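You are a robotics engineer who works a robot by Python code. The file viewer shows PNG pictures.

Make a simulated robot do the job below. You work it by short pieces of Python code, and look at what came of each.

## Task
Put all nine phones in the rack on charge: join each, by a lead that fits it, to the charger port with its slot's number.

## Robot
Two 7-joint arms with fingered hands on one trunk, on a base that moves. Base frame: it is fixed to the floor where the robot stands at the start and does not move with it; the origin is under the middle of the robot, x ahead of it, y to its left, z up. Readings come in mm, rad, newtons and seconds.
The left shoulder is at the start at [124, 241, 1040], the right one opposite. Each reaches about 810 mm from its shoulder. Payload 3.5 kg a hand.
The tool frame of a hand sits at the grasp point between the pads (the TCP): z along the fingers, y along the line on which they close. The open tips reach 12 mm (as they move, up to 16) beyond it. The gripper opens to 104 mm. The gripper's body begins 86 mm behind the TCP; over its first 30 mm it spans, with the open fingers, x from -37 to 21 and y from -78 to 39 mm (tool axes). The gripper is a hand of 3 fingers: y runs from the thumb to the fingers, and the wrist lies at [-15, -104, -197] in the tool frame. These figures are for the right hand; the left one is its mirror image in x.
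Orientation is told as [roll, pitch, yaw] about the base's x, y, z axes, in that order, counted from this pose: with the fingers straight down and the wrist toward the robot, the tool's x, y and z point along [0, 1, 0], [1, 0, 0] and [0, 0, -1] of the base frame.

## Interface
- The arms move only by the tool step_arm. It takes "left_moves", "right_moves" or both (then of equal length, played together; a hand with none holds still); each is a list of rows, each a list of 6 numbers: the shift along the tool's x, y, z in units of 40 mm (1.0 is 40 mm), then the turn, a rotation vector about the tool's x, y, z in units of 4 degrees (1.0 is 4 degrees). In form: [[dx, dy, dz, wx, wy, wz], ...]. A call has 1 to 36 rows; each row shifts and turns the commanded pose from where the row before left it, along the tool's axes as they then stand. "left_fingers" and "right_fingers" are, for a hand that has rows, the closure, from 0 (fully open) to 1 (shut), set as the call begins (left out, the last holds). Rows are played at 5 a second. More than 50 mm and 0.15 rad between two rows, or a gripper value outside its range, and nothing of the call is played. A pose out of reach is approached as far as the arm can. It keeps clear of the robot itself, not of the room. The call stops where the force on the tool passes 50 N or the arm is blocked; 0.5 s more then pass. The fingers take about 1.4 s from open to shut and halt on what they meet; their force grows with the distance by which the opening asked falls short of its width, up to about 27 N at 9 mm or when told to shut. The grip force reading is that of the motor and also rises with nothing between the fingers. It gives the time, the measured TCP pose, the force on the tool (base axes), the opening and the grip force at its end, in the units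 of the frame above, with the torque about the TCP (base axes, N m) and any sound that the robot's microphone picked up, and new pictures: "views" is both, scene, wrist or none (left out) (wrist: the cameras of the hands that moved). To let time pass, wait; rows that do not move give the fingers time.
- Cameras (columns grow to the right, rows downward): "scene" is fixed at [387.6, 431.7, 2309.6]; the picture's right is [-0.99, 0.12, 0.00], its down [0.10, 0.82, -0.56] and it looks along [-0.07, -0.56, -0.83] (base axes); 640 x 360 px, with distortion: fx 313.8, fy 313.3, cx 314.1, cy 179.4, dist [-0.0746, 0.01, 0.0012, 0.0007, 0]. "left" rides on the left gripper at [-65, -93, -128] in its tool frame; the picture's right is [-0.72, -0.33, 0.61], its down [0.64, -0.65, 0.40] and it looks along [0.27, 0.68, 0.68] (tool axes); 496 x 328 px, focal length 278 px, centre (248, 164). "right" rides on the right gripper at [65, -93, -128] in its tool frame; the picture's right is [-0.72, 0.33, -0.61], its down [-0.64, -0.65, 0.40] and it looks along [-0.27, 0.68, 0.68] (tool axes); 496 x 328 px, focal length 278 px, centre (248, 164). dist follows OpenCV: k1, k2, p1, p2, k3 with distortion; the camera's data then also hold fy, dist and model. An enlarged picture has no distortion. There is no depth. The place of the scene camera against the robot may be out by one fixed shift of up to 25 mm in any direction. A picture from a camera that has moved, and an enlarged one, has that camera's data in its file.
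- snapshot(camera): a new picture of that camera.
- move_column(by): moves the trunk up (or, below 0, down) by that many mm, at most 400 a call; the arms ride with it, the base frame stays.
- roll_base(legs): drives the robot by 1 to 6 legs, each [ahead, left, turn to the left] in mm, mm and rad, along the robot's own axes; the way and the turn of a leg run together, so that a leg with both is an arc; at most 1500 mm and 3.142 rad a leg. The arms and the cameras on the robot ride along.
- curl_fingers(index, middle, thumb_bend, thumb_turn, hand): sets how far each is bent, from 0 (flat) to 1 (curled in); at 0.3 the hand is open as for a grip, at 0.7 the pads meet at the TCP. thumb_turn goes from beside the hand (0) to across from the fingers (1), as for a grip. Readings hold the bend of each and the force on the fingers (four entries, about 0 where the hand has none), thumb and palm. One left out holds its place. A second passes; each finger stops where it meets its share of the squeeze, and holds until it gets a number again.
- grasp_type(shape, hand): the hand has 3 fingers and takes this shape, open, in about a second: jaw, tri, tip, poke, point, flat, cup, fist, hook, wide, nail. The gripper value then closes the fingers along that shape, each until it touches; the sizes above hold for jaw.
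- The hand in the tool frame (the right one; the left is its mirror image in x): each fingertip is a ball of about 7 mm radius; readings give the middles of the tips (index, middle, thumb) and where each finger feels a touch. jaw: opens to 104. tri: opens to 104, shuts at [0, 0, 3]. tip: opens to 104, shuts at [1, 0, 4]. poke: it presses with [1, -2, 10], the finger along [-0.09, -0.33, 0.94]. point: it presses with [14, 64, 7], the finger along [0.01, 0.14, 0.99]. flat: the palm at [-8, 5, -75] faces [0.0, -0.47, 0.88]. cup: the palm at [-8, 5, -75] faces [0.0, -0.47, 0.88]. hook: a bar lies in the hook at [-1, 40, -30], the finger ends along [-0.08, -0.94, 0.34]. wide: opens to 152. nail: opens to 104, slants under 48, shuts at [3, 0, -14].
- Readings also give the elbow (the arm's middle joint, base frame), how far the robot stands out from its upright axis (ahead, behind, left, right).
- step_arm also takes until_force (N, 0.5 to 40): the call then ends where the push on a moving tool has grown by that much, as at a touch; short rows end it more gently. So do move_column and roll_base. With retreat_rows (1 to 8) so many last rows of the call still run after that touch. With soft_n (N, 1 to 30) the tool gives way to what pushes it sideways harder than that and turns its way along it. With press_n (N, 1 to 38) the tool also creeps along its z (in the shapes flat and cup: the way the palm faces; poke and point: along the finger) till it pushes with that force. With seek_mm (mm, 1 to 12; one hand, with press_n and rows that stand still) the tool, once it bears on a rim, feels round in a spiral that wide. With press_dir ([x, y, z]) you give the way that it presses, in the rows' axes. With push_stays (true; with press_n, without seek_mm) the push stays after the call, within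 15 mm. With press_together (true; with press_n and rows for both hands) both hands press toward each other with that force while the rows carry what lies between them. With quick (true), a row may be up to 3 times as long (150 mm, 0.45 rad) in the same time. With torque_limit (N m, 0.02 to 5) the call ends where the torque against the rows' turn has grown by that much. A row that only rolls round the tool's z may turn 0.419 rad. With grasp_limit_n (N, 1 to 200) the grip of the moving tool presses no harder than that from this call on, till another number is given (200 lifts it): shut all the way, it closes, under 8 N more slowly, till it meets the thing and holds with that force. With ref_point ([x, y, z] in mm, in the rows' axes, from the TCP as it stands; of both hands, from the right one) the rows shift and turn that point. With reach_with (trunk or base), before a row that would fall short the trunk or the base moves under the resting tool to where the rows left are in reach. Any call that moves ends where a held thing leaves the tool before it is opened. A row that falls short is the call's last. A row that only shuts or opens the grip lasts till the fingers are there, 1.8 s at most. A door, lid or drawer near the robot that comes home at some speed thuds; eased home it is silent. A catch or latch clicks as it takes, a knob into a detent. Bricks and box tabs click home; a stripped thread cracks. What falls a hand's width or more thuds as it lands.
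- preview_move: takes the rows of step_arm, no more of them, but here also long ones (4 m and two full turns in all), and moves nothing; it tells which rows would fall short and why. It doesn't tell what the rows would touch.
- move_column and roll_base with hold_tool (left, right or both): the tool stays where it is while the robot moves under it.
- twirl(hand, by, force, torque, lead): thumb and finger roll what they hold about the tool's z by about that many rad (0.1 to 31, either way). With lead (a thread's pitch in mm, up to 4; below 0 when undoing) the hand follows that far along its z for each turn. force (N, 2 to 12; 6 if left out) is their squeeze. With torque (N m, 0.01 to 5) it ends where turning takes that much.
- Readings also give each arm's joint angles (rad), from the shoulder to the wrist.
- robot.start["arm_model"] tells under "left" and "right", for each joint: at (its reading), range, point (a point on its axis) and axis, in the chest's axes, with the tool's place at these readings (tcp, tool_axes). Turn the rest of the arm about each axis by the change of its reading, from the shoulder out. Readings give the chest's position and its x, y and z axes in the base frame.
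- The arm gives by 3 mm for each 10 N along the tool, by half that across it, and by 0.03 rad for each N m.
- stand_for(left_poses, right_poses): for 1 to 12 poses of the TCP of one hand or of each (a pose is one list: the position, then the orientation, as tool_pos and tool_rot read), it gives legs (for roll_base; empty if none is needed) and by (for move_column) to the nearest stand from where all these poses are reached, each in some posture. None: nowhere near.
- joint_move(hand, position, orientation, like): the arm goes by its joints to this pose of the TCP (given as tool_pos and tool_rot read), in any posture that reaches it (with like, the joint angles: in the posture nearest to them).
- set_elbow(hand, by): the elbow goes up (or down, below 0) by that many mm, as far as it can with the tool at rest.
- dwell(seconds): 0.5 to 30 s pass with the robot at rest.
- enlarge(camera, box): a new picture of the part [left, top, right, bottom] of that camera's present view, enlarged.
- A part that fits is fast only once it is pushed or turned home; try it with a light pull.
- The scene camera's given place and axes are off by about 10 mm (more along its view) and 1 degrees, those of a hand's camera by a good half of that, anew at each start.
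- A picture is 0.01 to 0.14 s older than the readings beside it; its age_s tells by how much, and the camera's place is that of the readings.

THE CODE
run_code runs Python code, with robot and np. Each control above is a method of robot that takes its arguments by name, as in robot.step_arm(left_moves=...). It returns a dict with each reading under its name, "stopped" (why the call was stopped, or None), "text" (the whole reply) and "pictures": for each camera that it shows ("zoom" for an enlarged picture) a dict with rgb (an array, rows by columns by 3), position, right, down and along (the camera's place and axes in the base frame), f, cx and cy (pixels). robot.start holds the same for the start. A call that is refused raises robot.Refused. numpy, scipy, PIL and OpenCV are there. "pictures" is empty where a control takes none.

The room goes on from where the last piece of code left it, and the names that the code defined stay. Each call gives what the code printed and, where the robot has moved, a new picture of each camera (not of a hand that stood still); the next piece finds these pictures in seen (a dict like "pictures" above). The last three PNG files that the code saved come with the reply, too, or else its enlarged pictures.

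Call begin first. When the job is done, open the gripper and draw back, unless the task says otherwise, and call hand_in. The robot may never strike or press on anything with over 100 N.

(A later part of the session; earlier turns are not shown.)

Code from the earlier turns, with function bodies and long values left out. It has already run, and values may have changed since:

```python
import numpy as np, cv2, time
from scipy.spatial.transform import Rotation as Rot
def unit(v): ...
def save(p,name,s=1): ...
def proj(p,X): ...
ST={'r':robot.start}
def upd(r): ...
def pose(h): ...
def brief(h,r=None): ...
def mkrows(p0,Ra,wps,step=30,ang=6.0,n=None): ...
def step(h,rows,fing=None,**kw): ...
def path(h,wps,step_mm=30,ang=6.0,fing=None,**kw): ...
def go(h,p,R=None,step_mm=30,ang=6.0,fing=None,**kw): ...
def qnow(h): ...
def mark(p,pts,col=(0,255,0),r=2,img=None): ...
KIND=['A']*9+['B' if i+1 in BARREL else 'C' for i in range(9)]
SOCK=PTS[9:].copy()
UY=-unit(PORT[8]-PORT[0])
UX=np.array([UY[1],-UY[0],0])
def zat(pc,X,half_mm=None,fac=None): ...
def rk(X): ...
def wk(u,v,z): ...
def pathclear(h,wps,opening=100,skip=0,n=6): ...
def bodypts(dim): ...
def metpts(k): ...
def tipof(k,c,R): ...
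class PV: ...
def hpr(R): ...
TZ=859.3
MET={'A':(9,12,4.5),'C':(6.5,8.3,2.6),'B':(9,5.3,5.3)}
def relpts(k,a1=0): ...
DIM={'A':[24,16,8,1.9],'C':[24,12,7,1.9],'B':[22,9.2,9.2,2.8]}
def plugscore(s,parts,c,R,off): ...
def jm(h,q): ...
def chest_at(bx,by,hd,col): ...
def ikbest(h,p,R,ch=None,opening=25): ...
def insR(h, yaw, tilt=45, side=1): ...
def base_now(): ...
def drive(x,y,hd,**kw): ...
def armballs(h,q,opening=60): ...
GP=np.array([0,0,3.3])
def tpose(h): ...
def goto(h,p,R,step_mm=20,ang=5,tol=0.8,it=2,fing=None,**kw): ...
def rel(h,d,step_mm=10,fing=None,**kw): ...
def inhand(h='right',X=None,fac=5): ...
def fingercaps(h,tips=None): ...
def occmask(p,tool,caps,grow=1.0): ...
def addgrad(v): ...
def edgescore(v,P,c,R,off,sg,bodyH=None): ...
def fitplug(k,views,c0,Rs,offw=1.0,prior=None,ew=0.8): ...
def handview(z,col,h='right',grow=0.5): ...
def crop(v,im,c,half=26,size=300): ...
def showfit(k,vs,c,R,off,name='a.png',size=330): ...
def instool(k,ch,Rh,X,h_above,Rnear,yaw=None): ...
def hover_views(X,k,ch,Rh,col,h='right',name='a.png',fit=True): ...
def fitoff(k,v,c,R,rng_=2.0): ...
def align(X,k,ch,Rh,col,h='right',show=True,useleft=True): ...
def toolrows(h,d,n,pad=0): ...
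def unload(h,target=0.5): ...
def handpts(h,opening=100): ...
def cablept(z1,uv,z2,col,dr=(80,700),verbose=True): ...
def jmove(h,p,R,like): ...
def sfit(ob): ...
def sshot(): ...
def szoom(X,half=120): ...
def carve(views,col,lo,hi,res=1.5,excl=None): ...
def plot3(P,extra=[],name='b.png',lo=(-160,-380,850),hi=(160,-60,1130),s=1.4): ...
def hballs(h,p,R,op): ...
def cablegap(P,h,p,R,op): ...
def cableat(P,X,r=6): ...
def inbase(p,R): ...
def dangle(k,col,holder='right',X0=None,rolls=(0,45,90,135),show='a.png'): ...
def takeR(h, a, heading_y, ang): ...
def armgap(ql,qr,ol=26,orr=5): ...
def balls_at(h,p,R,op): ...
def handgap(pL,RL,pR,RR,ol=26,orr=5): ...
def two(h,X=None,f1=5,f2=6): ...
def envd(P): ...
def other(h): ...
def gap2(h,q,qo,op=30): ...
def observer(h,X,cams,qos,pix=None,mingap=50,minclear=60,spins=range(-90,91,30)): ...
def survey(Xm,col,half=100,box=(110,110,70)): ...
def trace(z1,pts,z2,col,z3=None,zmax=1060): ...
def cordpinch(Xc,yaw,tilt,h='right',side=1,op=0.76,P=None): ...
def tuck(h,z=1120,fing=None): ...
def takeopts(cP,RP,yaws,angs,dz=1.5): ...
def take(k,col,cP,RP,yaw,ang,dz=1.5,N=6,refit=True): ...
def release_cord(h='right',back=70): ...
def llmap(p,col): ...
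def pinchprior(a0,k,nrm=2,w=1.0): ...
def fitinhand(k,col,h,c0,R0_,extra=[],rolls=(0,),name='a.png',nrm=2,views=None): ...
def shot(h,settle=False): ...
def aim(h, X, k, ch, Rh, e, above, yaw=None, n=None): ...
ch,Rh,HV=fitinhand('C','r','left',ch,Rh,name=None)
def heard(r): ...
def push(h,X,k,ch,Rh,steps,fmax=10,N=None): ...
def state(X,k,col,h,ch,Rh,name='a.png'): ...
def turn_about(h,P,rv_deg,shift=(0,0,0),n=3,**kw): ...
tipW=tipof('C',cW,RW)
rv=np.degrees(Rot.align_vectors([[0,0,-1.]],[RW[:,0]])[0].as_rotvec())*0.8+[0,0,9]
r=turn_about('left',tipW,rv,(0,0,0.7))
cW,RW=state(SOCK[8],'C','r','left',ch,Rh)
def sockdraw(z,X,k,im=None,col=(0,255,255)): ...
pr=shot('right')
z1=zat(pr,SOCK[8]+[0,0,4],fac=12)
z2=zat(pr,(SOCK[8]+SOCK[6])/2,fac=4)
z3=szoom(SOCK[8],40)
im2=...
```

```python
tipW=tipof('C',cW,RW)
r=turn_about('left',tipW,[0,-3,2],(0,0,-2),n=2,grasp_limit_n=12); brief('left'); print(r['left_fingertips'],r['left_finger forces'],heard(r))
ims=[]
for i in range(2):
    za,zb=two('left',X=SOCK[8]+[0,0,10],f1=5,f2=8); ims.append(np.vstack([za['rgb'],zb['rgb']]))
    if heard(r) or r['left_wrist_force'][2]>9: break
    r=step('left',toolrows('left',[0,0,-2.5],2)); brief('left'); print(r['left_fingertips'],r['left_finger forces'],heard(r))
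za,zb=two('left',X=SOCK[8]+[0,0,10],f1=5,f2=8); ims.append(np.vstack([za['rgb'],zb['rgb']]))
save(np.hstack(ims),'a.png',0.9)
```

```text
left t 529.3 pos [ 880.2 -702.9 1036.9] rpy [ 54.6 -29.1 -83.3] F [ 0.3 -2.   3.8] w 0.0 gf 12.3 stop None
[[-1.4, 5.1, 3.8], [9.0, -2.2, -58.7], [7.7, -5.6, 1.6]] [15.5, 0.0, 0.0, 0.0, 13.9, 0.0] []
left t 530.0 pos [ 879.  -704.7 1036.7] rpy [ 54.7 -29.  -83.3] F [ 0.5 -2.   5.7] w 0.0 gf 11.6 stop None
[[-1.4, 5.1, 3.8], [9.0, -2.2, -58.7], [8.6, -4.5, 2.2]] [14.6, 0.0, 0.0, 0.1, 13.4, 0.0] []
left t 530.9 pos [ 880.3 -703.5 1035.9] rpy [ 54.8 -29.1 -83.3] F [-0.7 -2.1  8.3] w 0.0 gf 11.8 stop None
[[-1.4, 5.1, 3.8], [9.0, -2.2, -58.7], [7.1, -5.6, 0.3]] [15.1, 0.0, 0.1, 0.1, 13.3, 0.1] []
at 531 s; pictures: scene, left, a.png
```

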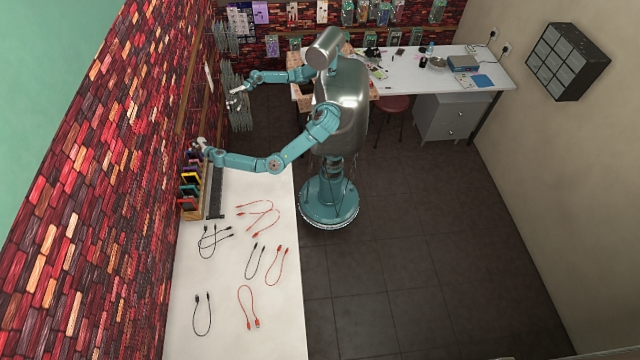

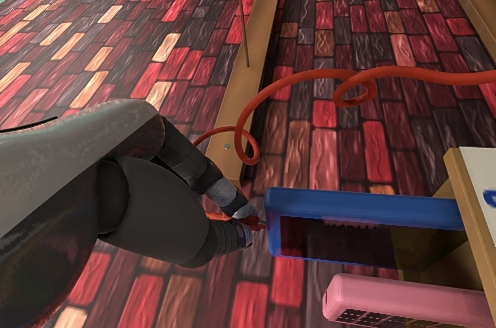

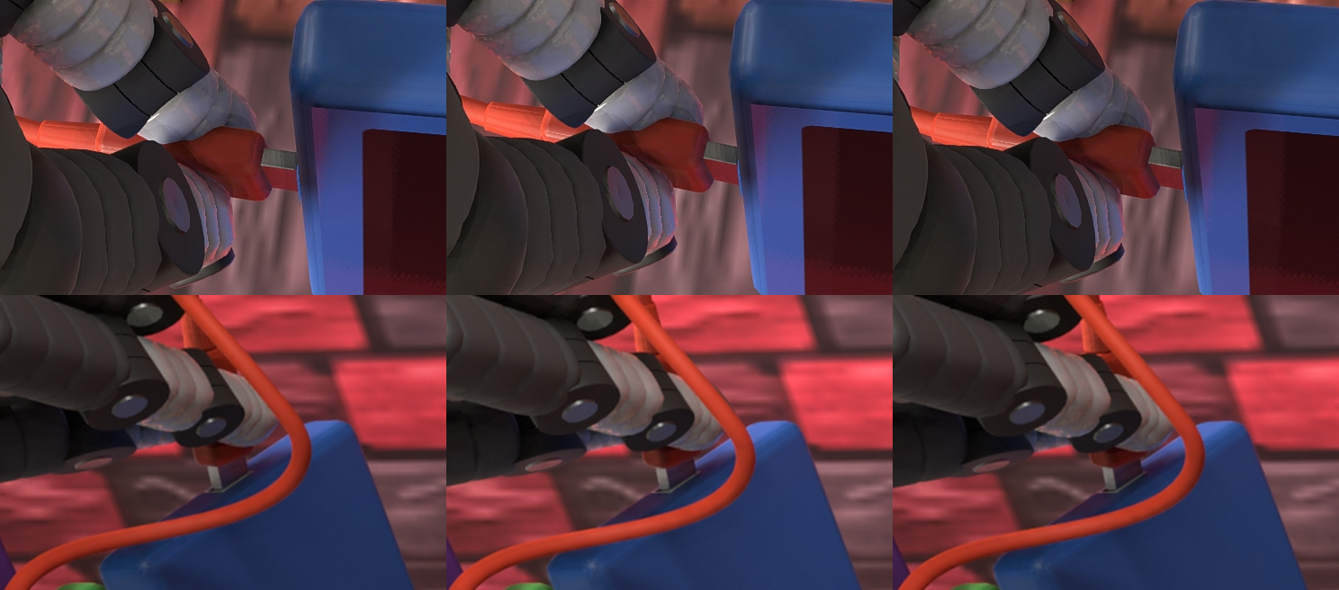

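```python
t,R=pose('left'); P=SOCK[8]+UY*1.5; Q=Rot.from_rotvec(np.radians([-10,0,0])).as_matrix()
H=handpts('left',2); print(np.round(envd(H[:,:3]@(Q@R).T+P+Q@(t-P))-H[:,3]))
ims=[]
for i in range(2):
    r=turn_about('left',P,[-5,0,0],(0,1.2,-0.3),n=2); brief('left'); print(r['left_fingertips'],r['left_finger forces'],heard(r))
    za,zb=two('left',X=SOCK[8]+[0,0,10],f1=5,f2=8); ims.append(np.vstack([za['rgb'],zb['rgb']]))
    if heard(r): break
save(np.hstack(ims),'a.png',0.9)
```

```text
[  7.  -2.  20.   6.  35.  20.  45.  31.  27.  14.  47.  56.  32.  54.  61.  43.  55.  51.  67.  96.  76. 102.]
left t 531.7 pos [ 878.7 -701.5 1036.6] rpy [ 54.3 -34.  -83.2] F [-0.6 -2.8  7.6] w 0.0 gf 12.0 stop None
[[-1.4, 5.1, 3.8], [9.0, -2.2, -58.7], [7.6, -5.6, 2.5]] [15.8, 0.0, 0.0, 0.0, 13.0, 0.0] []
left t 532.6 pos [ 879.7 -699.3 1036.3] rpy [ 53.6 -38.8 -82.7] F [ 1.1 -2.5  6.3] w 0.0 gf 12.6 stop None
[[-1.4, 5.1, 3.8], [9.0, -2.2, -58.7], [7.6, -5.6, 2.5]] [15.9, 0.1, 0.0, 0.0, 12.8, 0.1] []
at 533 s; pictures: scene, left, a.png
```

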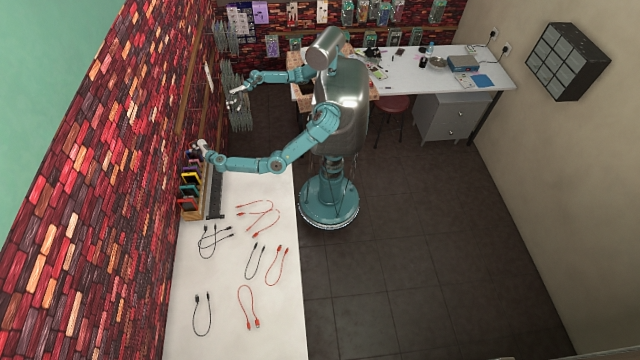

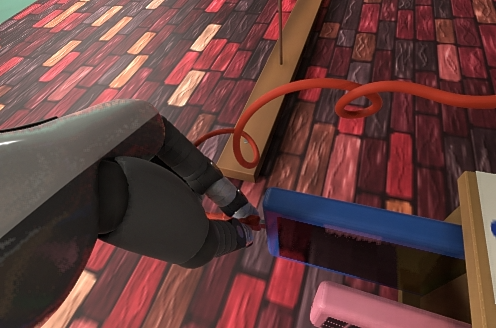

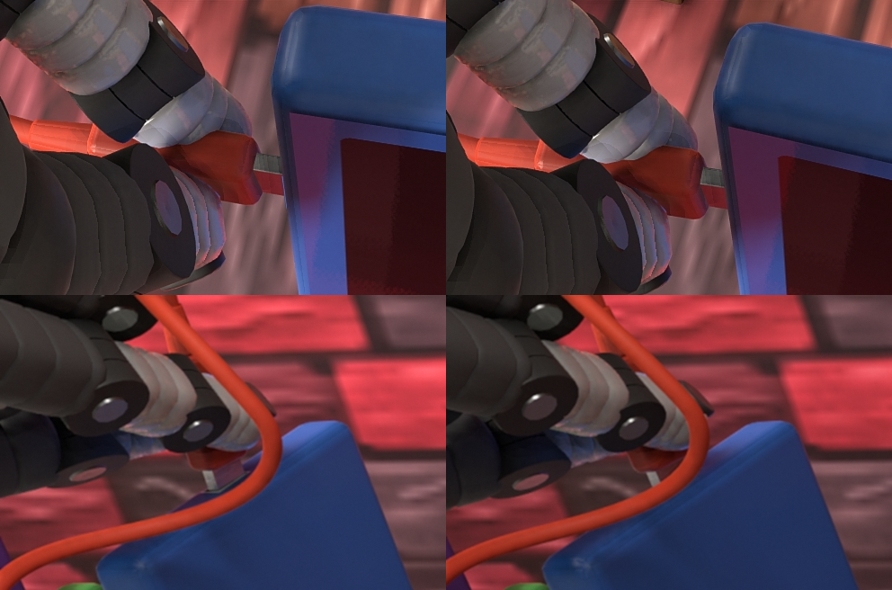

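```python
ims=[]
for i in range(4):
    F=np.array(ST['r']['left_wrist_force'])
    r=step('left',toolrows('left',[0,-1.3,-0.5],1,2)); brief('left'); print(r['left_fingertips'],r['left_finger forces'],heard(r))
    if heard(r) or r['left_wrist_force'][1]>-0.3: break
za,zb=two('left',X=SOCK[8]+[0,0,10],f1=5,f2=8)
save(np.hstack([za['rgb'],zb['rgb']]),'a.png')
```

```text
left t 533.2 pos [ 880.1 -699.9 1035.6] rpy [ 53.6 -38.8 -82.7] F [ 0.2 -1.5  7.6] w 0.0 gf 12.2 stop None
[[-1.4, 5.1, 3.8], [9.0, -2.2, -58.7], [8.0, -4.5, 0.6]] [15.2, 0.0, 0.0, 0.0, 13.3, 0.0] []
left t 533.9 pos [ 879.7 -699.3 1036.5] rpy [ 53.7 -38.8 -82.7] F [-0.4 -1.1  7.2] w 0.0 gf 11.8 stop None
[[-1.4, 5.1, 3.8], [9.0, -2.2, -58.7], [8.0, -4.5, 0.6]] [14.8, 0.1, 0.0, 0.0, 13.5, 0.1] []
left t 534.7 pos [ 880.5 -699.5 1035. ] rpy [ 53.6 -38.8 -82.6] F [-0.8  0.1  8.2] w 0.0 gf 12.3 stop None
[[-1.4, 5.1, 3.8], [9.0, -2.2, -58.7], [8.4, -4.0, 1.3]] [14.1, 0.1, 0.0, 0.0, 13.8, 0.1] []
at 535 s; pictures: scene, a.png
```

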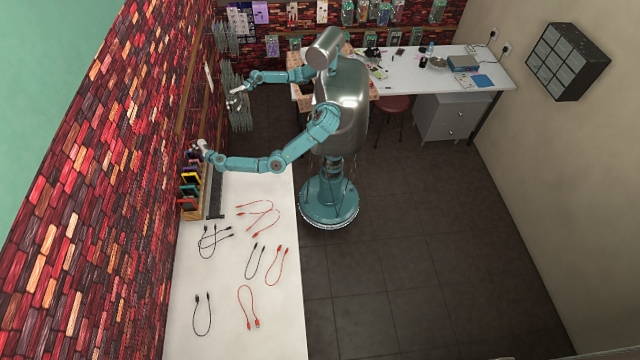

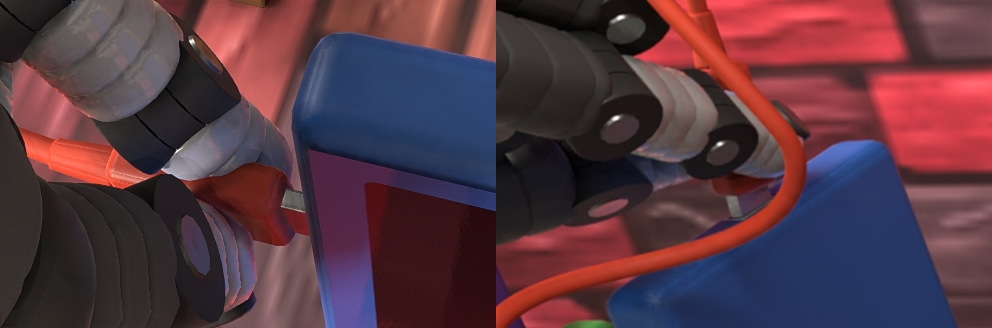

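```python
t,R=pose('left'); f=np.array(ST['r']['left_fingertips']); d=R@unit(f[2]-f[0]); print('thumb-index in (u,v,z)',d@UX,d@UY,d[2],'yaw',np.degrees(np.arctan2(-(d@UX),d@UY)))
print([rk(t+R@x)-rk(SOCK[8]) for x in f[[0,2]]], ST['r']['left_torque'])
cW,RW=state(SOCK[8]+UY*1.5,'C','r','left',ch,Rh)
```

```text
thumb-index in (u,v,z) 0.1341612029966741 0.9840486633789157 0.11682887041600845 yaw -7.763608295707971
[array([ 3.64, -0.72, 12.29]), array([ 5.47, 12.67, 13.88])] [-0.03, -0.03, 0.04]
-266 tip [ 5.7 -1.6  0.5] lean of top (u,v) [-3.5  5.9] yaw -23.0 [ 0.    0.59  0.99 -0.36]
-266 tip [ 5.9 -1.5  0.7] lean of top (u,v) [-3.5  5.9] yaw -22.9 [ 0.19  0.45  0.77 -0.6 ]
-265 tip [ 6.2 -1.6  0.5] lean of top (u,v) [-3.4  5.8] yaw -22.5 [-0.06  0.4   0.66 -0.16]
tips in plug frame [[6.7, 0.0, 2.6], [3.9, -3.3, -10.3]]
at 535 s; pictures: a.png
```

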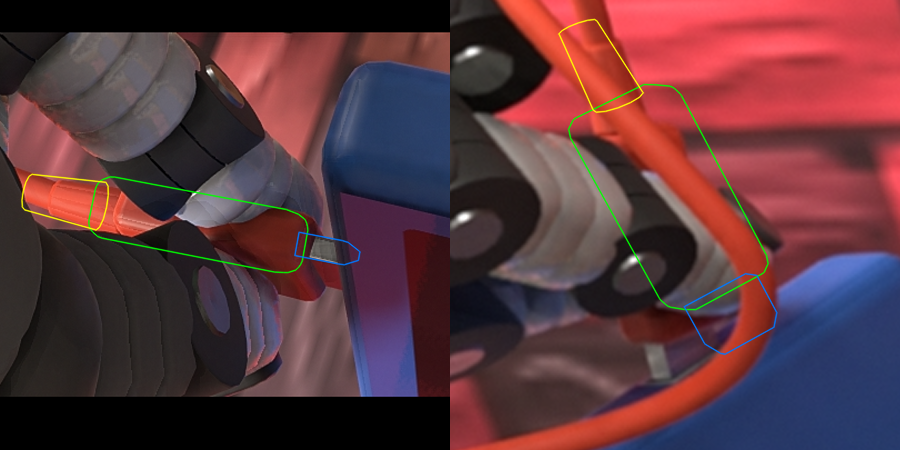

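```python
ims=[]; P=SOCK[8]+UY*2+[0,0,-1]
for rv in ([0,-4,4],[0,-3,4],[0,0,5]):
    r=turn_about('left',P,rv,(0,0,-0.2),n=2); brief('left'); print(r['left_fingertips'],r['left_finger forces'],heard(r))
    za,zb=two('left',X=SOCK[8]+[0,0,10],f1=5,f2=8); ims.append(np.vstack([za['rgb'],zb['rgb']]))
    if heard(r) or r['stopped'] or r['left_wrist_force'][2]<3: break
save(np.hstack(ims),'a.png',0.9)
```

```text
left t 535.3 pos [ 878.6 -701.8 1035.4] rpy [ 58.5 -39.3 -81.9] F [-0.3 -1.3  8. ] w 0.0 gf 11.9 stop None
[[-1.4, 5.1, 3.8], [9.0, -2.2, -58.7], [9.2, -4.3, 1.5]] [14.4, 0.0, 0.0, 0.0, 13.4, 0.0] []
left t 536.3 pos [ 877.3 -702.7 1033.2] rpy [ 62.3 -39.8 -80.3] F [-0.3 -2.6  6.1] w 0.0 gf 11.4 stop None
[[-1.5, 4.0, 4.1], [9.0, -2.2, -58.7], [9.2, -4.3, 1.5]] [15.4, 0.0, 0.1, 0.0, 13.3, 0.0] []
left t 537.1 pos [ 877.9 -703.  1034.2] rpy [ 62.4 -39.6 -75.6] F [ 0.5 -2.3  6.8] w 0.0 gf 11.9 stop None
[[-2.3, 3.5, 4.1], [9.0, -2.2, -58.7], [9.2, -4.3, 1.5]] [15.9, 0.1, 0.1, 0.0, 14.4, 0.0] []
at 537 s; pictures: scene, left, a.png
```

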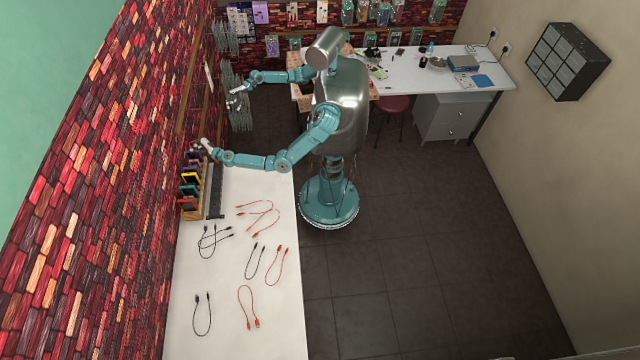

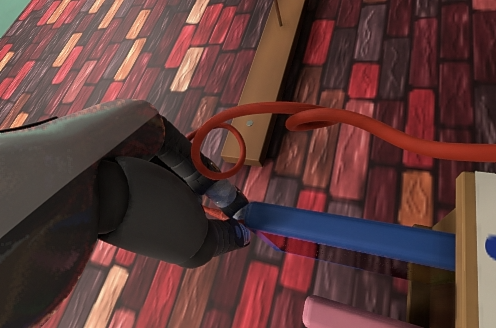

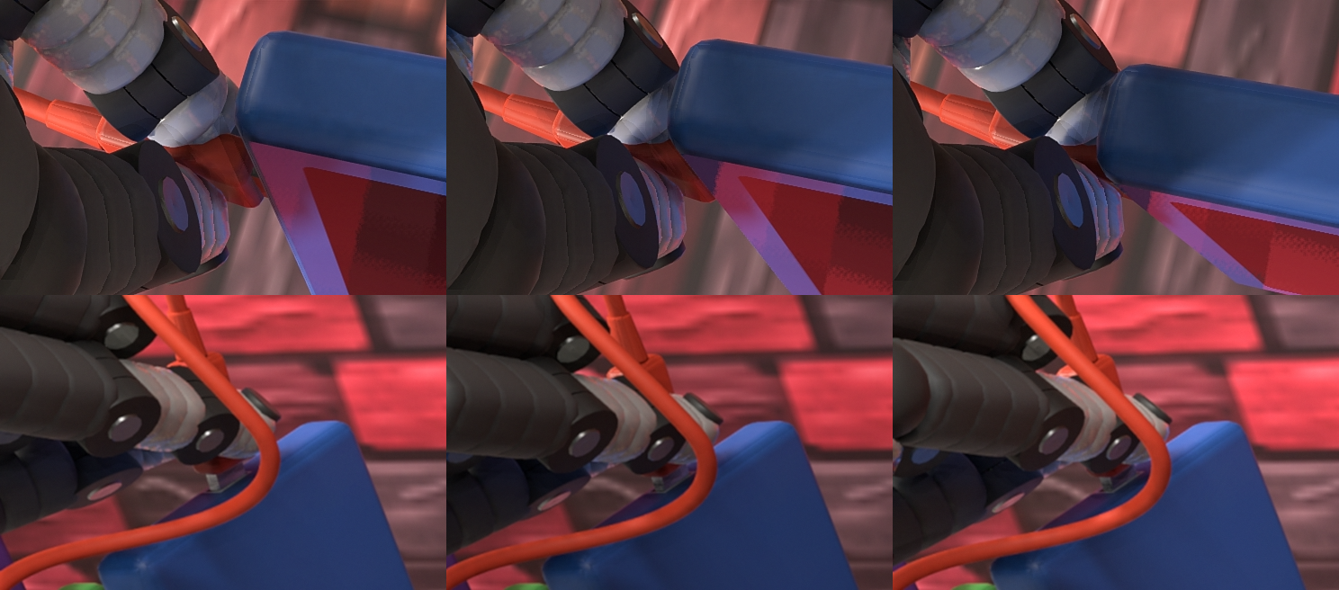

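```python
pr=shot('right')
z1=zat(pr,SOCK[8]+[0,0,12],fac=9); z3=szoom(SOCK[8]+[0,0,10],35)
t,R=pose('left'); f=np.array(ST['r']['left_fingertips']); print([rk(t+R@x)-rk(SOCK[8]) for x in f[[0,2]]])
X=SOCK[8]+UY*2; a=np.array([0,0,-1.]); Rn=np.array([a,UX,np.cross(a,UX)]).T
ims=[z1['rgb']]+[PV(z1,'r').draw('C',X+[0,0,18.5-d],Rn) for d in (1.3,)]
save(np.hstack(ims+[z3['rgb'][15:343,100:540]]),'a.png')
```

```text
[array([ 1.88, -2.91, 10.12]), array([ 1.21, 10.69, 13.93])]
at 537 s; pictures: a.png
```

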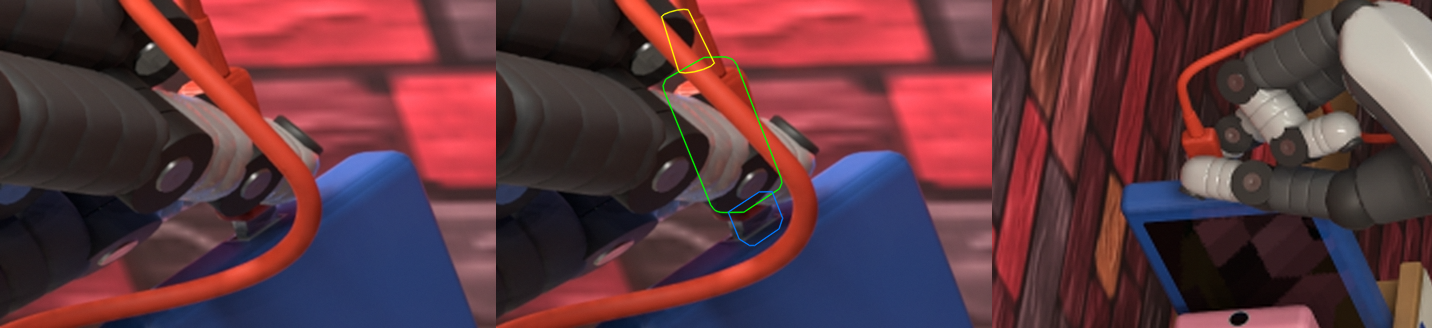

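```python
for i in range(5):
    F=np.array(ST['r']['left_wrist_force'])
    r=step('left',toolrows('left',[0,np.clip(0.4*F[1],-1,1),-1.8],2,0),grasp_limit_n=16); brief('left'); print(r['left_fingertips'],r['left_finger forces'],heard(r))
    if heard(r) or r['stopped'] or r['left_wrist_force'][2]>13: break
pr=shot('right'); z1=zat(pr,SOCK[8]+[0,0,12],fac=9)
save(np.hstack([z1['rgb'],PV(z1,'r').draw('C',X+[0,0,18.5-6.5],Rn)]),'a.png')
```

```text
left t 537.9 pos [ 880.3 -705.6 1032. ] rpy [ 62.9 -39.9 -75.6] F [-0.1 -1.5  9.1] w 0.0 gf 16.3 stop None
[[-0.9, 3.4, 3.5], [9.0, -2.2, -58.7], [10.0, -2.8, 1.2]] [16.2, 0.0, 0.0, 0.0, 16.0, 0.1] []
left t 538.6 pos [ 878.3 -704.1 1031. ] rpy [ 63.1 -40.  -75.7] F [ 0.9 -3.4  9.3] w 0.0 gf 15.8 stop None
[[-0.9, 3.4, 3.5], [9.0, -2.2, -58.7], [9.3, -2.2, 0.1]] [16.0, 0.0, 0.0, 0.1, 16.1, 0.0] []
left t 539.5 pos [ 879.1 -704.4 1029.3] rpy [ 62.9 -40.  -75.6] F [ 2.1 -1.1 10.1] w 0.0 gf 16.5 stop None
[[-0.9, 3.4, 3.5], [9.0, -2.2, -58.7], [11.5, -1.6, -0.4]] [16.1, 0.0, 0.0, 0.0, 17.5, 0.0] []
left t 540.2 pos [ 879.1 -704.2 1028.8] rpy [ 63.1 -40.2 -75.8] F [ 1.3 -1.2 13.3] w 0.0 gf 16.0 stop None
[[-0.9, 3.4, 3.5], [9.0, -2.2, -58.7], [10.9, -0.5, -0.7]] [17.4, 0.0, 0.0, 0.1, 18.6, 0.0] []
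at 540 s; pictures: scene, left, a.png
```

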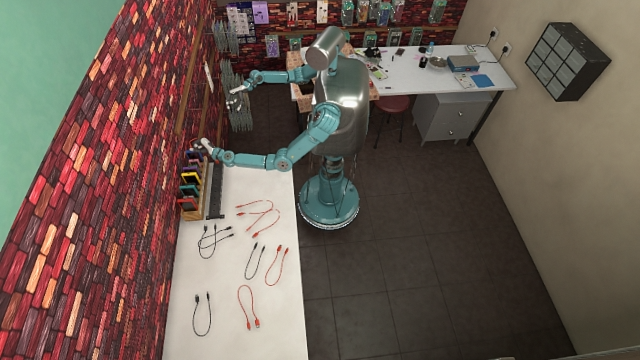

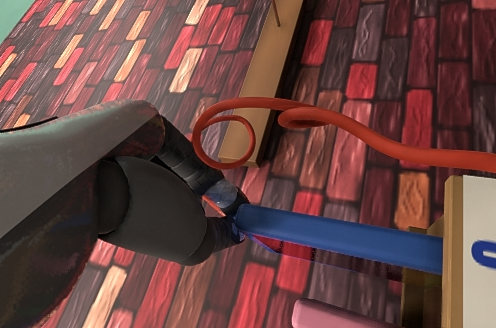

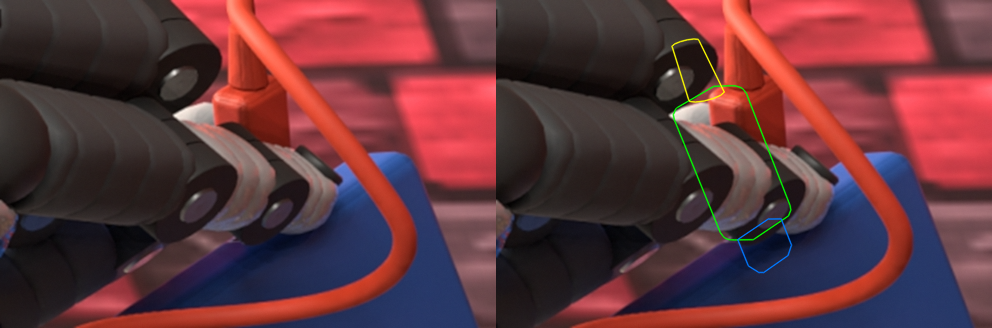

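```python
t,R=pose('left'); f=np.array(ST['r']['left_fingertips']); print([rk(t+R@x)-rk(SOCK[8]) for x in f[[0,2]]])
z1=zat(pr,SOCK[8]+[0,0,18],fac=8); z3=szoom(SOCK[8]+[0,0,18],35); z2=zat(shot('left'),SOCK[8]+[0,0,18],fac=5)
save(np.hstack([z1['rgb'],z2['rgb'],z3['rgb'][:328]]),'a.png')
```

```text
[array([ 2.95, -3.03,  5.9 ]), array([ 1.56,  8.  , 12.86])]
at 540 s; pictures: a.png
```

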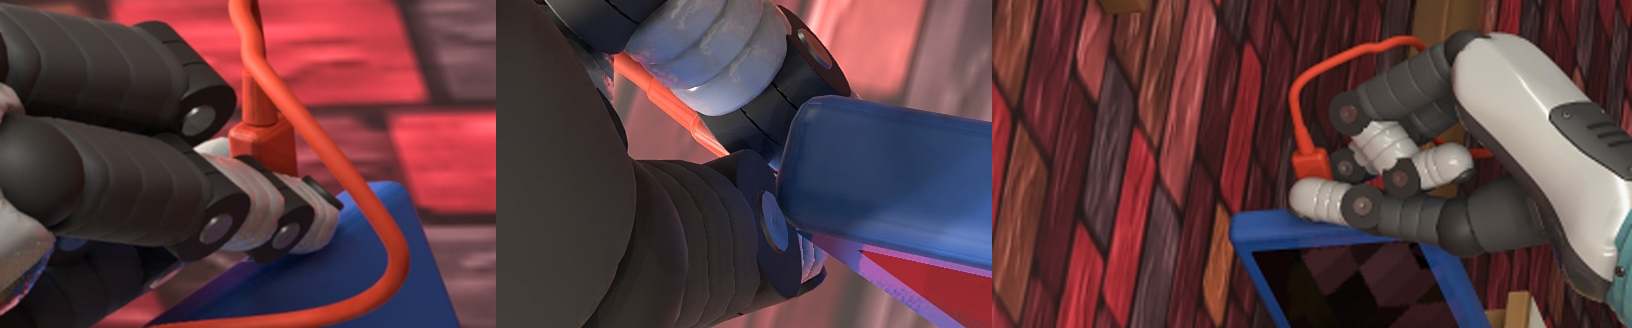

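```python
r=step('left',toolrows('left',[0,1,10],3,0),grasp_limit_n=4); brief('left'); print(r['left_fingertips'],r['left_finger forces'],heard(r))
ims=[]
za,zb=two('left',X=SOCK[8]+[0,0,15],f1=5,f2=7); ims.append(np.vstack([za['rgb'],zb['rgb']]))
if not r['stopped']:
    r=step('left',toolrows('left',[0,1,10],2,0)); brief('left'); print(r['left_fingertips'],r['left_finger forces'],heard(r))
    za,zb=two('left',X=SOCK[8]+[0,0,15],f1=5,f2=7); ims.append(np.vstack([za['rgb'],zb['rgb']]))
save(np.hstack(ims),'a.png',0.9)
```

```text
left t 541.3 pos [ 879.  -704.3 1032.9] rpy [ 62.6 -39.8 -75.3] F [ 0.1 -2.2  4. ] w 0.0 gf 4.1 stop None
[[-2.6, 2.1, 4.0], [9.0, -2.2, -58.7], [9.4, -5.4, 1.5]] [13.1, 0.0, 0.1, 0.0, 12.7, 0.1] []
left t 542.2 pos [ 879.8 -701.  1038.1] rpy [ 62.2 -39.6 -75.1] F [ 0.3 -1.3 -3.4] w 0.0 gf 3.5 stop None
[[-2.2, 0.9, 3.5], [8.9, -2.7, -56.0], [7.5, -8.9, 3.5]] [10.1, 0.0, 0.1, 0.0, 9.3, 0.0] []
at 543 s; pictures: scene, left, a.png
```

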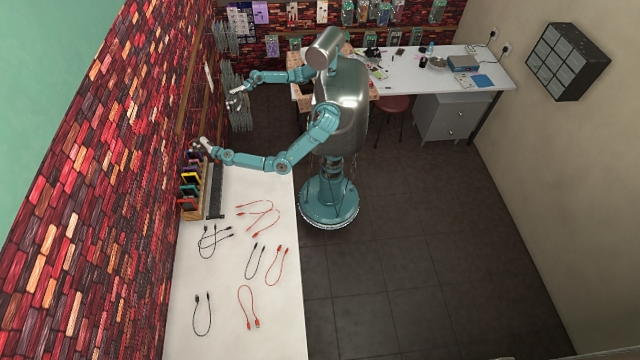

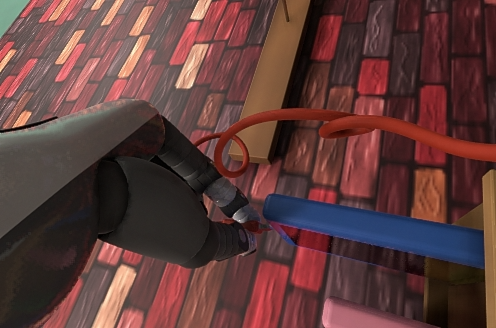

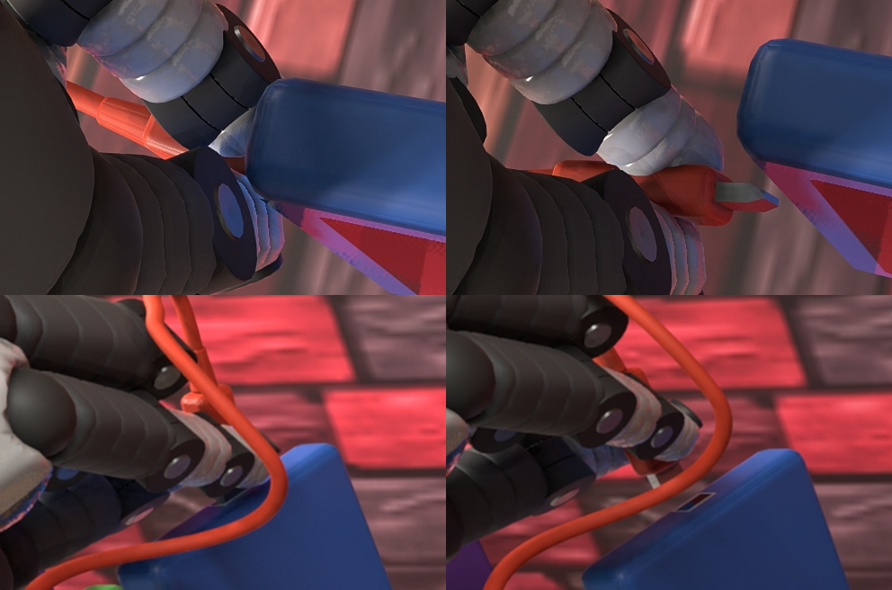

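```python
t,R=pose('left'); R2=insR('left',-100,52)
wps=[(t+[-5,3,22],R),(np.array([790,-680,1065.]),insR('left',-95,55)),(np.array([690,-655,1020.]),R2),(np.array([655,-635,905.]),R2)]
print(pathclear('left',wps,5))
r=path('left',wps,16,6); brief('left'); print(r['left_fingertips'],r['left_finger forces'])
z=zat(shot('right'),pose('left')[0]+[50,-30,40],half_mm=110); z2=zat(shot('left'),pose('left')[0],fac=5)
save(np.hstack([z['rgb'],z2['rgb']]),'a.png')
```

```text
(np.float64(0.025837634350636626), np.float64(3.4057550072008596), array([ 1.35,  1.14, -1.92,  1.72,  2.12, -0.15, -1.8 ]))
left t 548.8 pos [ 653.7 -636.   907.5] rpy [ 37.9  -0.1 -99.8] F [ 0.3 -0.2 -0.8] w 0.0 gf 3.7 stop None
[[-2.2, 0.9, 3.5], [8.7, -2.2, -54.5], [7.0, -9.2, 3.5]] [8.1, 0.1, 0.0, 0.1, 8.2, 0.1]
at 549 s; pictures: scene, left, a.png
```

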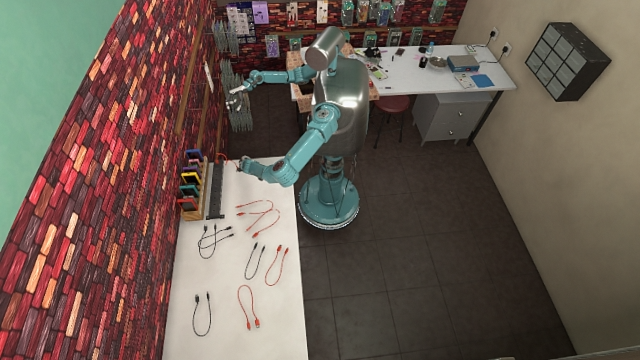

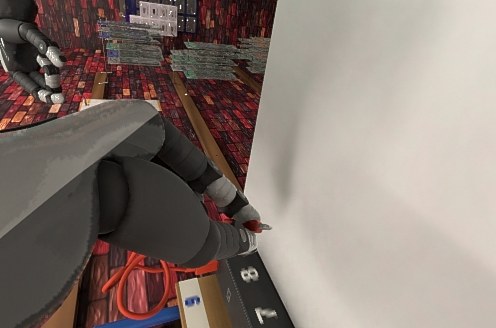

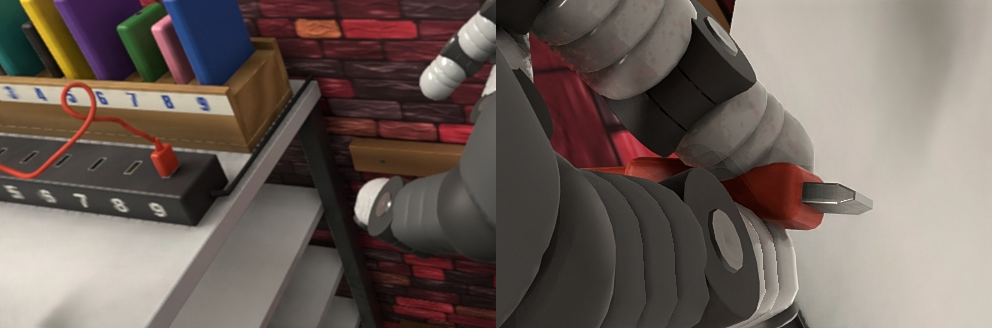

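```python
tuck('right'); drive(102,-630,0.0,hold_tool='left'); brief('left')
Xm=np.array([700,-670,950.])
o=observer('right',Xm,[Xm+[-150,-230,150],Xm+[-200,-200,180]],[qnow('left')],spins=(-30,0,30,60))
r=go('right',o[0][2],o[0][3],fing=0.76)
v1=zat(shot('right'),Xm,half_mm=90); v3=szoom(Xm,90)
o=observer('right',Xm,[Xm+[-60,-260,80],Xm+[-90,-260,60]],[qnow('left')],spins=(-30,0,30,60),minclear=45)
r=go('right',o[0][2],o[0][3]); v2=zat(shot('right'),Xm,half_mm=90)
CAB=carve([v1,v2,v3],'r',(610,-780,TZ+1),(800,-590,1050)); print(len(CAB))
save(np.hstack([v1['rgb'],v2['rgb'],v3['rgb'][15:343,90:550]]),'a.png'); plot3(CAB,[hballs('left',*pose('left'),5)],lo=(-200,-420,850),hi=(120,-100,1130)); brief('left')
```

```text
base [101.1, -631.6, -0.001] None
left t 558.2 pos [ 654.  -634.9  908.3] rpy [ 38.1  -0.1 -99.7] F [-0.1  0.5  0.9] w 0.0 gf 4.1 stop None
obs 0.51 171 [ 626.79 -849.17 1012.7 ] [ 23.9  -15.11  11.06] [ 500. -870. 1130.] 0
obs 0.51 154 [ 628.64 -838.84  957.37] [49.54  5.74  0.85] [ 550. -900. 1100.] 30
obs 0.51 174 [ 651.27 -840.85 1049.16] [ -1.04 -24.49  36.03] [ 500. -870. 1130.] -30
obs 0.52 117 [ 632.87 -800.66  895.91] [81.97 26.5  11.17] [ 610. -930. 1010.] 60
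obs 0.44 118 [ 638.92 -805.23  908.75] [80.73 33.57 15.19] [ 640. -930. 1030.] 60
8088
left t 563.0 pos [ 654.2 -634.9  908.5] rpy [ 38.1  -0.1 -99.7] F [-0.5  0.3 -0.9] w 0.0 gf 4.2 stop None
at 563 s; pictures: scene, right, a.png, b.png
```

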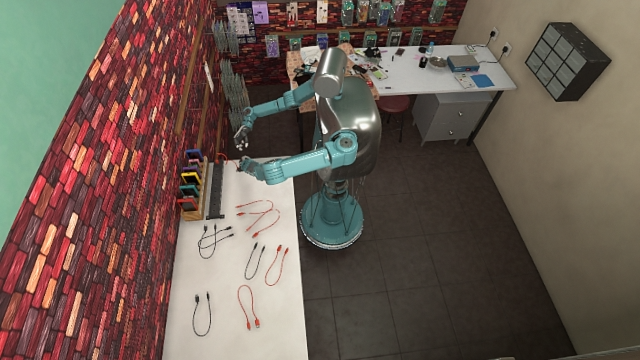

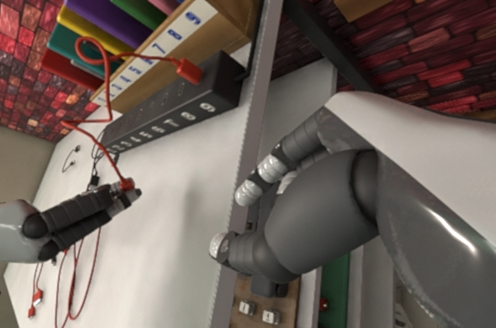

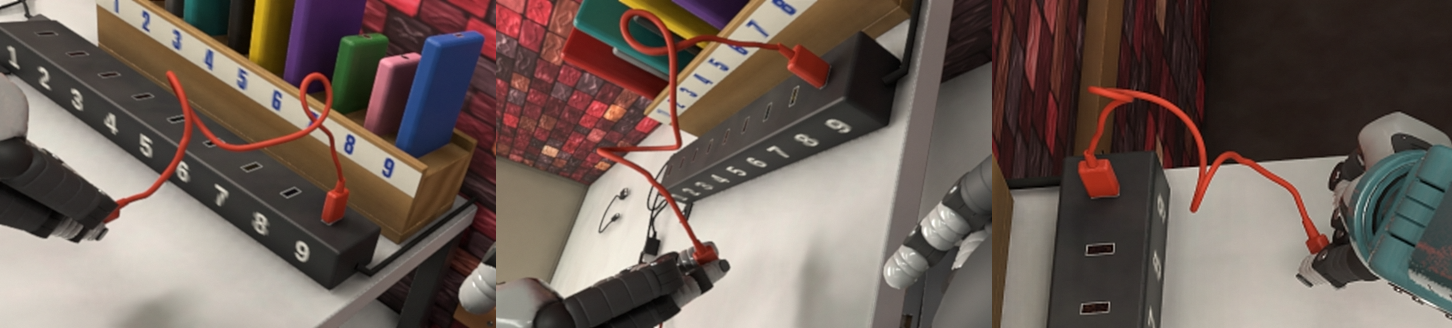

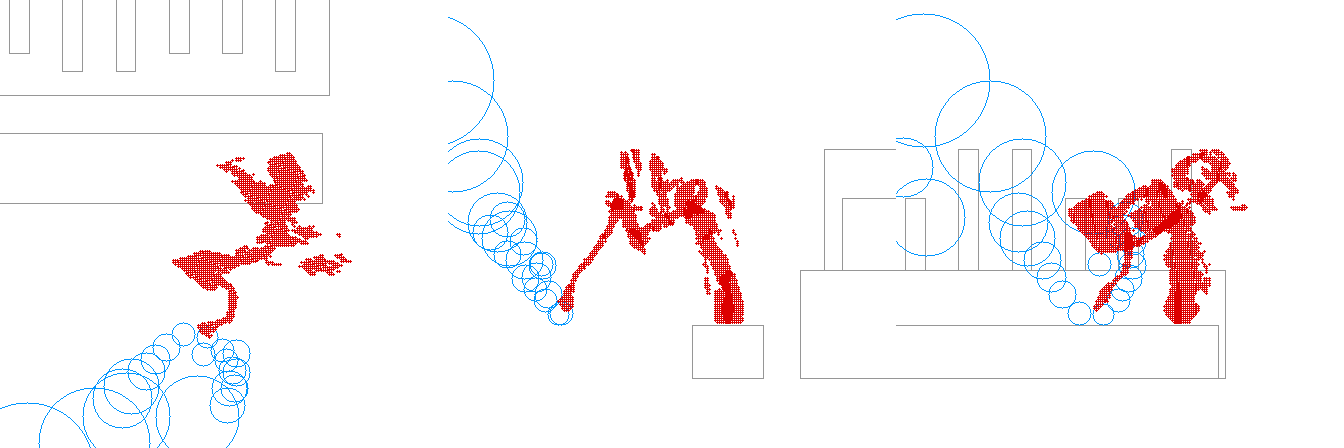

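```python
Xc,dc=cableat(CAB,wk(-88,-266,968),5); print(rk(Xc),dc)
def pinchopts(Xc,P,yaws,tilts,sides=(1,)):
    for side in sides:
      for yaw in yaws:
        for tilt in tilts:
            Rc=insR('right',yaw if side==1 else yaw-180,tilt,side); pc_=Xc-Rc@GP; wps=[(pc_-Rc[:,2]*90+[0,0,25],Rc),(pc_-Rc[:,2]*35,Rc),(pc_,Rc)]; e,cl,q=pathclear('right',wps,24,n=4)
            Pf=P[np.linalg.norm(P-Xc,axis=1)>12]
            print(side,yaw,tilt,'e',round(e,1),'cl',round(cl),'jm',round(jm('right',q),2),'gap',round(min(handgap(*pose('left'),p,R,5,24)[0] for p,R in wps)),'cord',[round(float(cablegap(Pf,'right',pc_-Rc[:,2]*d,Rc,24))) for d in (0,20,40,60)],'dir',Rc.T@dc)
pinchopts(Xc,CAB,(125,140,155),(20,35),(1,-1))
```

```text
[ -85.27 -263.69  965.92] [0.42 0.29 0.86]
1 125 20 e 83.0 cl 46 jm 0.04 gap -6 cord [2, 12, 27, 41] dir [-0.98 -0.    0.18]
1 125 35 e 0.0 cl 70 jm 0.65 gap 0 cord [0, 11, 25, 34] dir [-1.   -0.   -0.08]
1 140 20 e 96.2 cl 50 jm 0.04 gap 3 cord [-6, 5, 16, 26] dir [-0.98 -0.13  0.16]
1 140 35 e 166.2 cl 20 jm 0.04 gap 7 cord [-7, 4, 11, 17] dir [-0.99 -0.13 -0.09]
1 155 20 e 104.1 cl 23 jm 0.04 gap 6 cord [-14, -5, 2, 7] dir [-0.96 -0.26  0.12]
1 155 35 e 190.8 cl -1 jm 0.04 gap 10 cord [-19, -13, -5, -1] dir [-0.96 -0.26 -0.14]
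-1 125 20 e 0.2 cl 61 jm 0.36 gap -19 cord [-1, 12, 27, 41] dir [0.98 0.   0.18]
-1 125 35 e 0.0 cl 65 jm 0.43 gap -16 cord [-2, 11, 22, 31] dir [ 1.    0.   -0.08]
-1 140 20 e 0.1 cl 63 jm 0.36 gap -5 cord [-7, 4, 14, 24] dir [0.98 0.13 0.16]
-1 140 35 e 0.2 cl 66 jm 0.53 gap 1 cord [-7, 3, 9, 16] dir [ 0.99  0.13 -0.09]
-1 155 20 e 0.0 cl 64 jm 0.54 gap 7 cord [-5, -6, 0, 7] dir [0.96 0.26 0.12]
-1 155 35 e 0.0 cl 67 jm 0.67 gap 10 cord [-6, -7, -7, -2] dir [ 0.96  0.26 -0.14]
at 563 s; pictures: none, as the robot has not moved
```

```python
t,R=pose('left'); R2=takeR('left',np.array([0,0,-1.]),-128,62); wps=[(t+[0,0,14],R2)]; print(pathclear('left',wps,5))
r=path('left',wps,10,5); brief('left')
v2=zat(shot('right'),Xm,half_mm=90); v3=szoom(Xm,90)
o=observer('right',Xm,[Xm+[-150,-230,150],Xm+[-200,-200,180]],[qnow('left')],spins=(0,30))
r=go('right',o[0][2],o[0][3]); v1=zat(shot('right'),Xm,half_mm=90)
CAB=carve([v1,v2,v3],'r',(610,-780,TZ+1),(800,-590,1050)); print(len(CAB))
plot3(CAB,[hballs('left',*pose('left'),5)],lo=(-200,-420,850),hi=(120,-100,1130))
Q=rk(CAB); 
for z in range(945,1005,8):
    m=(np.abs(Q[:,2]-z)<2)&(Q[:,0]<-72)&(Q[:,1]>-285); 
    if m.any(): print(z,Q[m].mean(0),Q[m].std(0))
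```

```text
(np.float64(0.0254598618243307), np.float64(39.946639350045984), array([ 0.92,  0.44, -1.21,  1.21,  2.17, -0.64, -2.67]))
left t 565.2 pos [ 654.1 -633.7  920.3] rpy [  62.    -0.3 -128.1] F [-1.  -0.3  0. ] w 0.0 gf 4.3 stop None
obs 0.55 186 [ 665.57 -847.5   981.02] [ 32.04 -13.95  16.77] [ 550. -900. 1100.] 0
obs 0.54 169 [ 628.64 -838.84  957.37] [49.54  5.74  0.85] [ 550. -900. 1100.] 30
obs 0.52 190 [ 626.79 -849.17 1012.7 ] [ 23.9  -15.11  11.06] [ 500. -870. 1130.] 0
12296
945 [-127.32 -258.28  944.99] [1.56 7.61 0.75]
953 [-129.01 -259.8   953.09] [0.92 3.23 1.25]
961 [ -88.33 -265.79  961.48] [23.12  5.83  1.05]
969 [ -85.08 -263.82  969.05] [16.56  8.04  0.75]
977 [ -84.71 -256.61  977.38] [14.3   8.56  1.21]
985 [ -85.03 -253.65  984.91] [11.29  9.12  1.21]
993 [ -86.41 -249.69  993.06] [9.12 9.77 0.75]
1001 [ -88.66 -247.27 1000.92] [4.53 5.77 1.15]
at 568 s; pictures: scene, right, left, b.png
```

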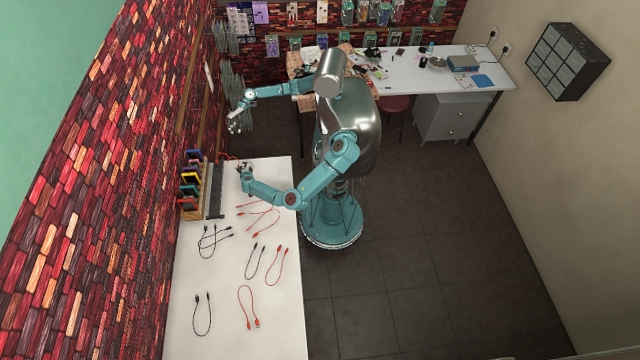

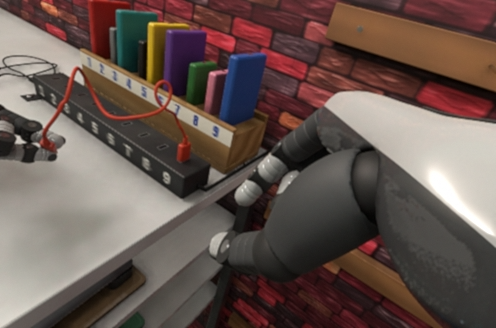

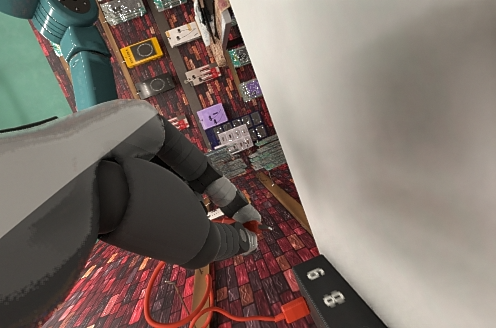

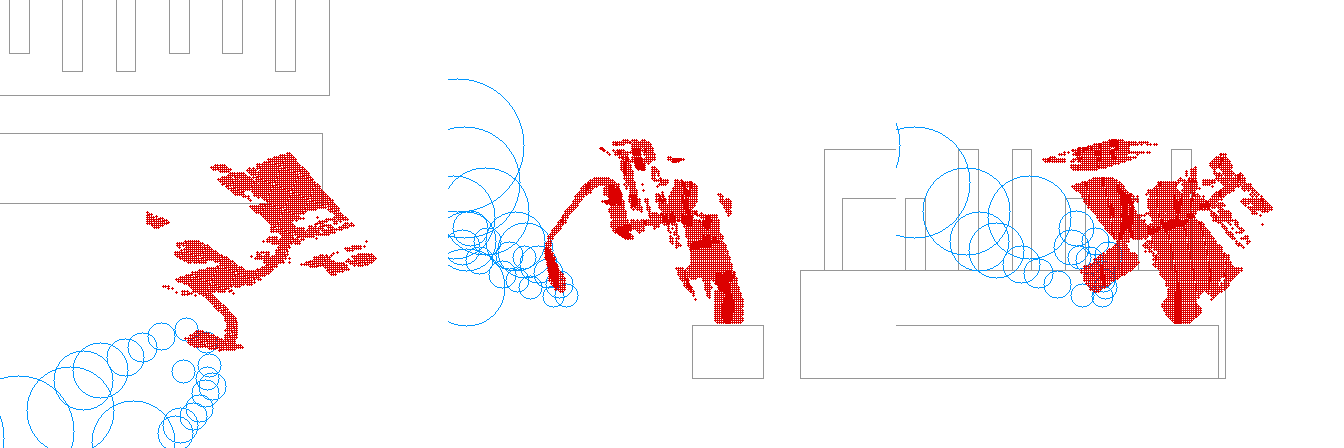

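```python
Xc,dc=cableat(CAB,wk(-100,-258,995),4); print(rk(Xc),dc)
pinchopts(Xc,CAB,(115,130,145),(35,50))
save(np.hstack([mark(v,[Xc],r=3) for v in (v1,v2)]+[mark(v3,[Xc],r=3)[15:343,90:550]]),'a.png')
```

```text
[-100.17 -258.42  995.71] [0.57 0.61 0.55]
1 115 35 e 0.0 cl 110 jm 0.82 gap 41 cord [4, 14, 31, 49] dir [-0.9   0.31  0.32]
1 115 50 e 0.0 cl 105 jm 0.74 gap 46 cord [4, 17, 26, 40] dir [-0.95  0.31  0.08]
1 130 35 e 0.0 cl 108 jm 0.72 gap 42 cord [2, 16, 26, 40] dir [-0.93  0.1   0.36]
1 130 50 e 0.0 cl 100 jm 0.66 gap 44 cord [2, 12, 19, 33] dir [-0.99  0.1   0.11]
1 145 35 e 0.0 cl 66 jm 0.42 gap 42 cord [-2, 12, 18, 32] dir [-0.93 -0.12  0.36]
1 145 50 e 0.0 cl 73 jm 0.51 gap 43 cord [-2, 3, 11, 25] dir [-0.99 -0.12  0.11]
at 568 s; pictures: a.png
```

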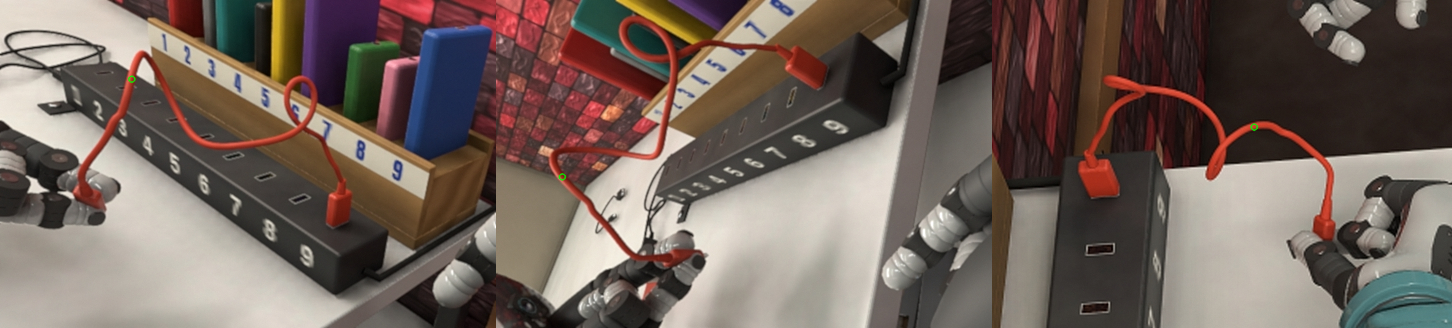

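```python
im=cordpinch(Xc,130,48,P=None)
if im:
    save(np.hstack(im),'b.png')
    r=step('left',[[0.0]*6]*3,0.72); t,R=pose('left'); r=go('left',t-R[:,2]*45+[0,0,-5],None,8)
    r=rel('right',[0,0,18],6)
    t,R=pose('left'); r=go('left',t+[-10,70,25],takeR('left',np.array([0,0,-1.]),-110,45),20)
    r=upd(robot.grasp_type(shape='jaw',hand='left')); r=step('left',[[0.0]*6]*3,0.75); print(r['left_fingertips'])
```

```text
path 0.0 87 [ 1.01  0.27 -0.76  1.13  1.55 -1.27 -2.05] gap 42
right t 576.6 pos [ 675.1 -656.5  998.5] rpy [-42.2  -0.3 130. ] F [-0.7 -0.1  0.5] w 24.6 gf 0.0 stop None
right t 578.7 pos [ 675.1 -656.3  998.7] rpy [-42.2  -0.3 130. ] F [ 0.6  0.7 -0.3] w 0.0 gf 6.3 stop None
[0.1, 0.0, 0.0, 0.0, 0.0, 0.0] [[1.9, 5.0, 5.3], [-9.2, -3.5, -52.5], [1.5, -6.1, 3.5]]
[[-6.1, 20.3, 4.1], [11.4, 20.4, 3.7], [0.0, -20.8, 2.8]]
at 589 s; pictures: scene, right, left, b.png
```

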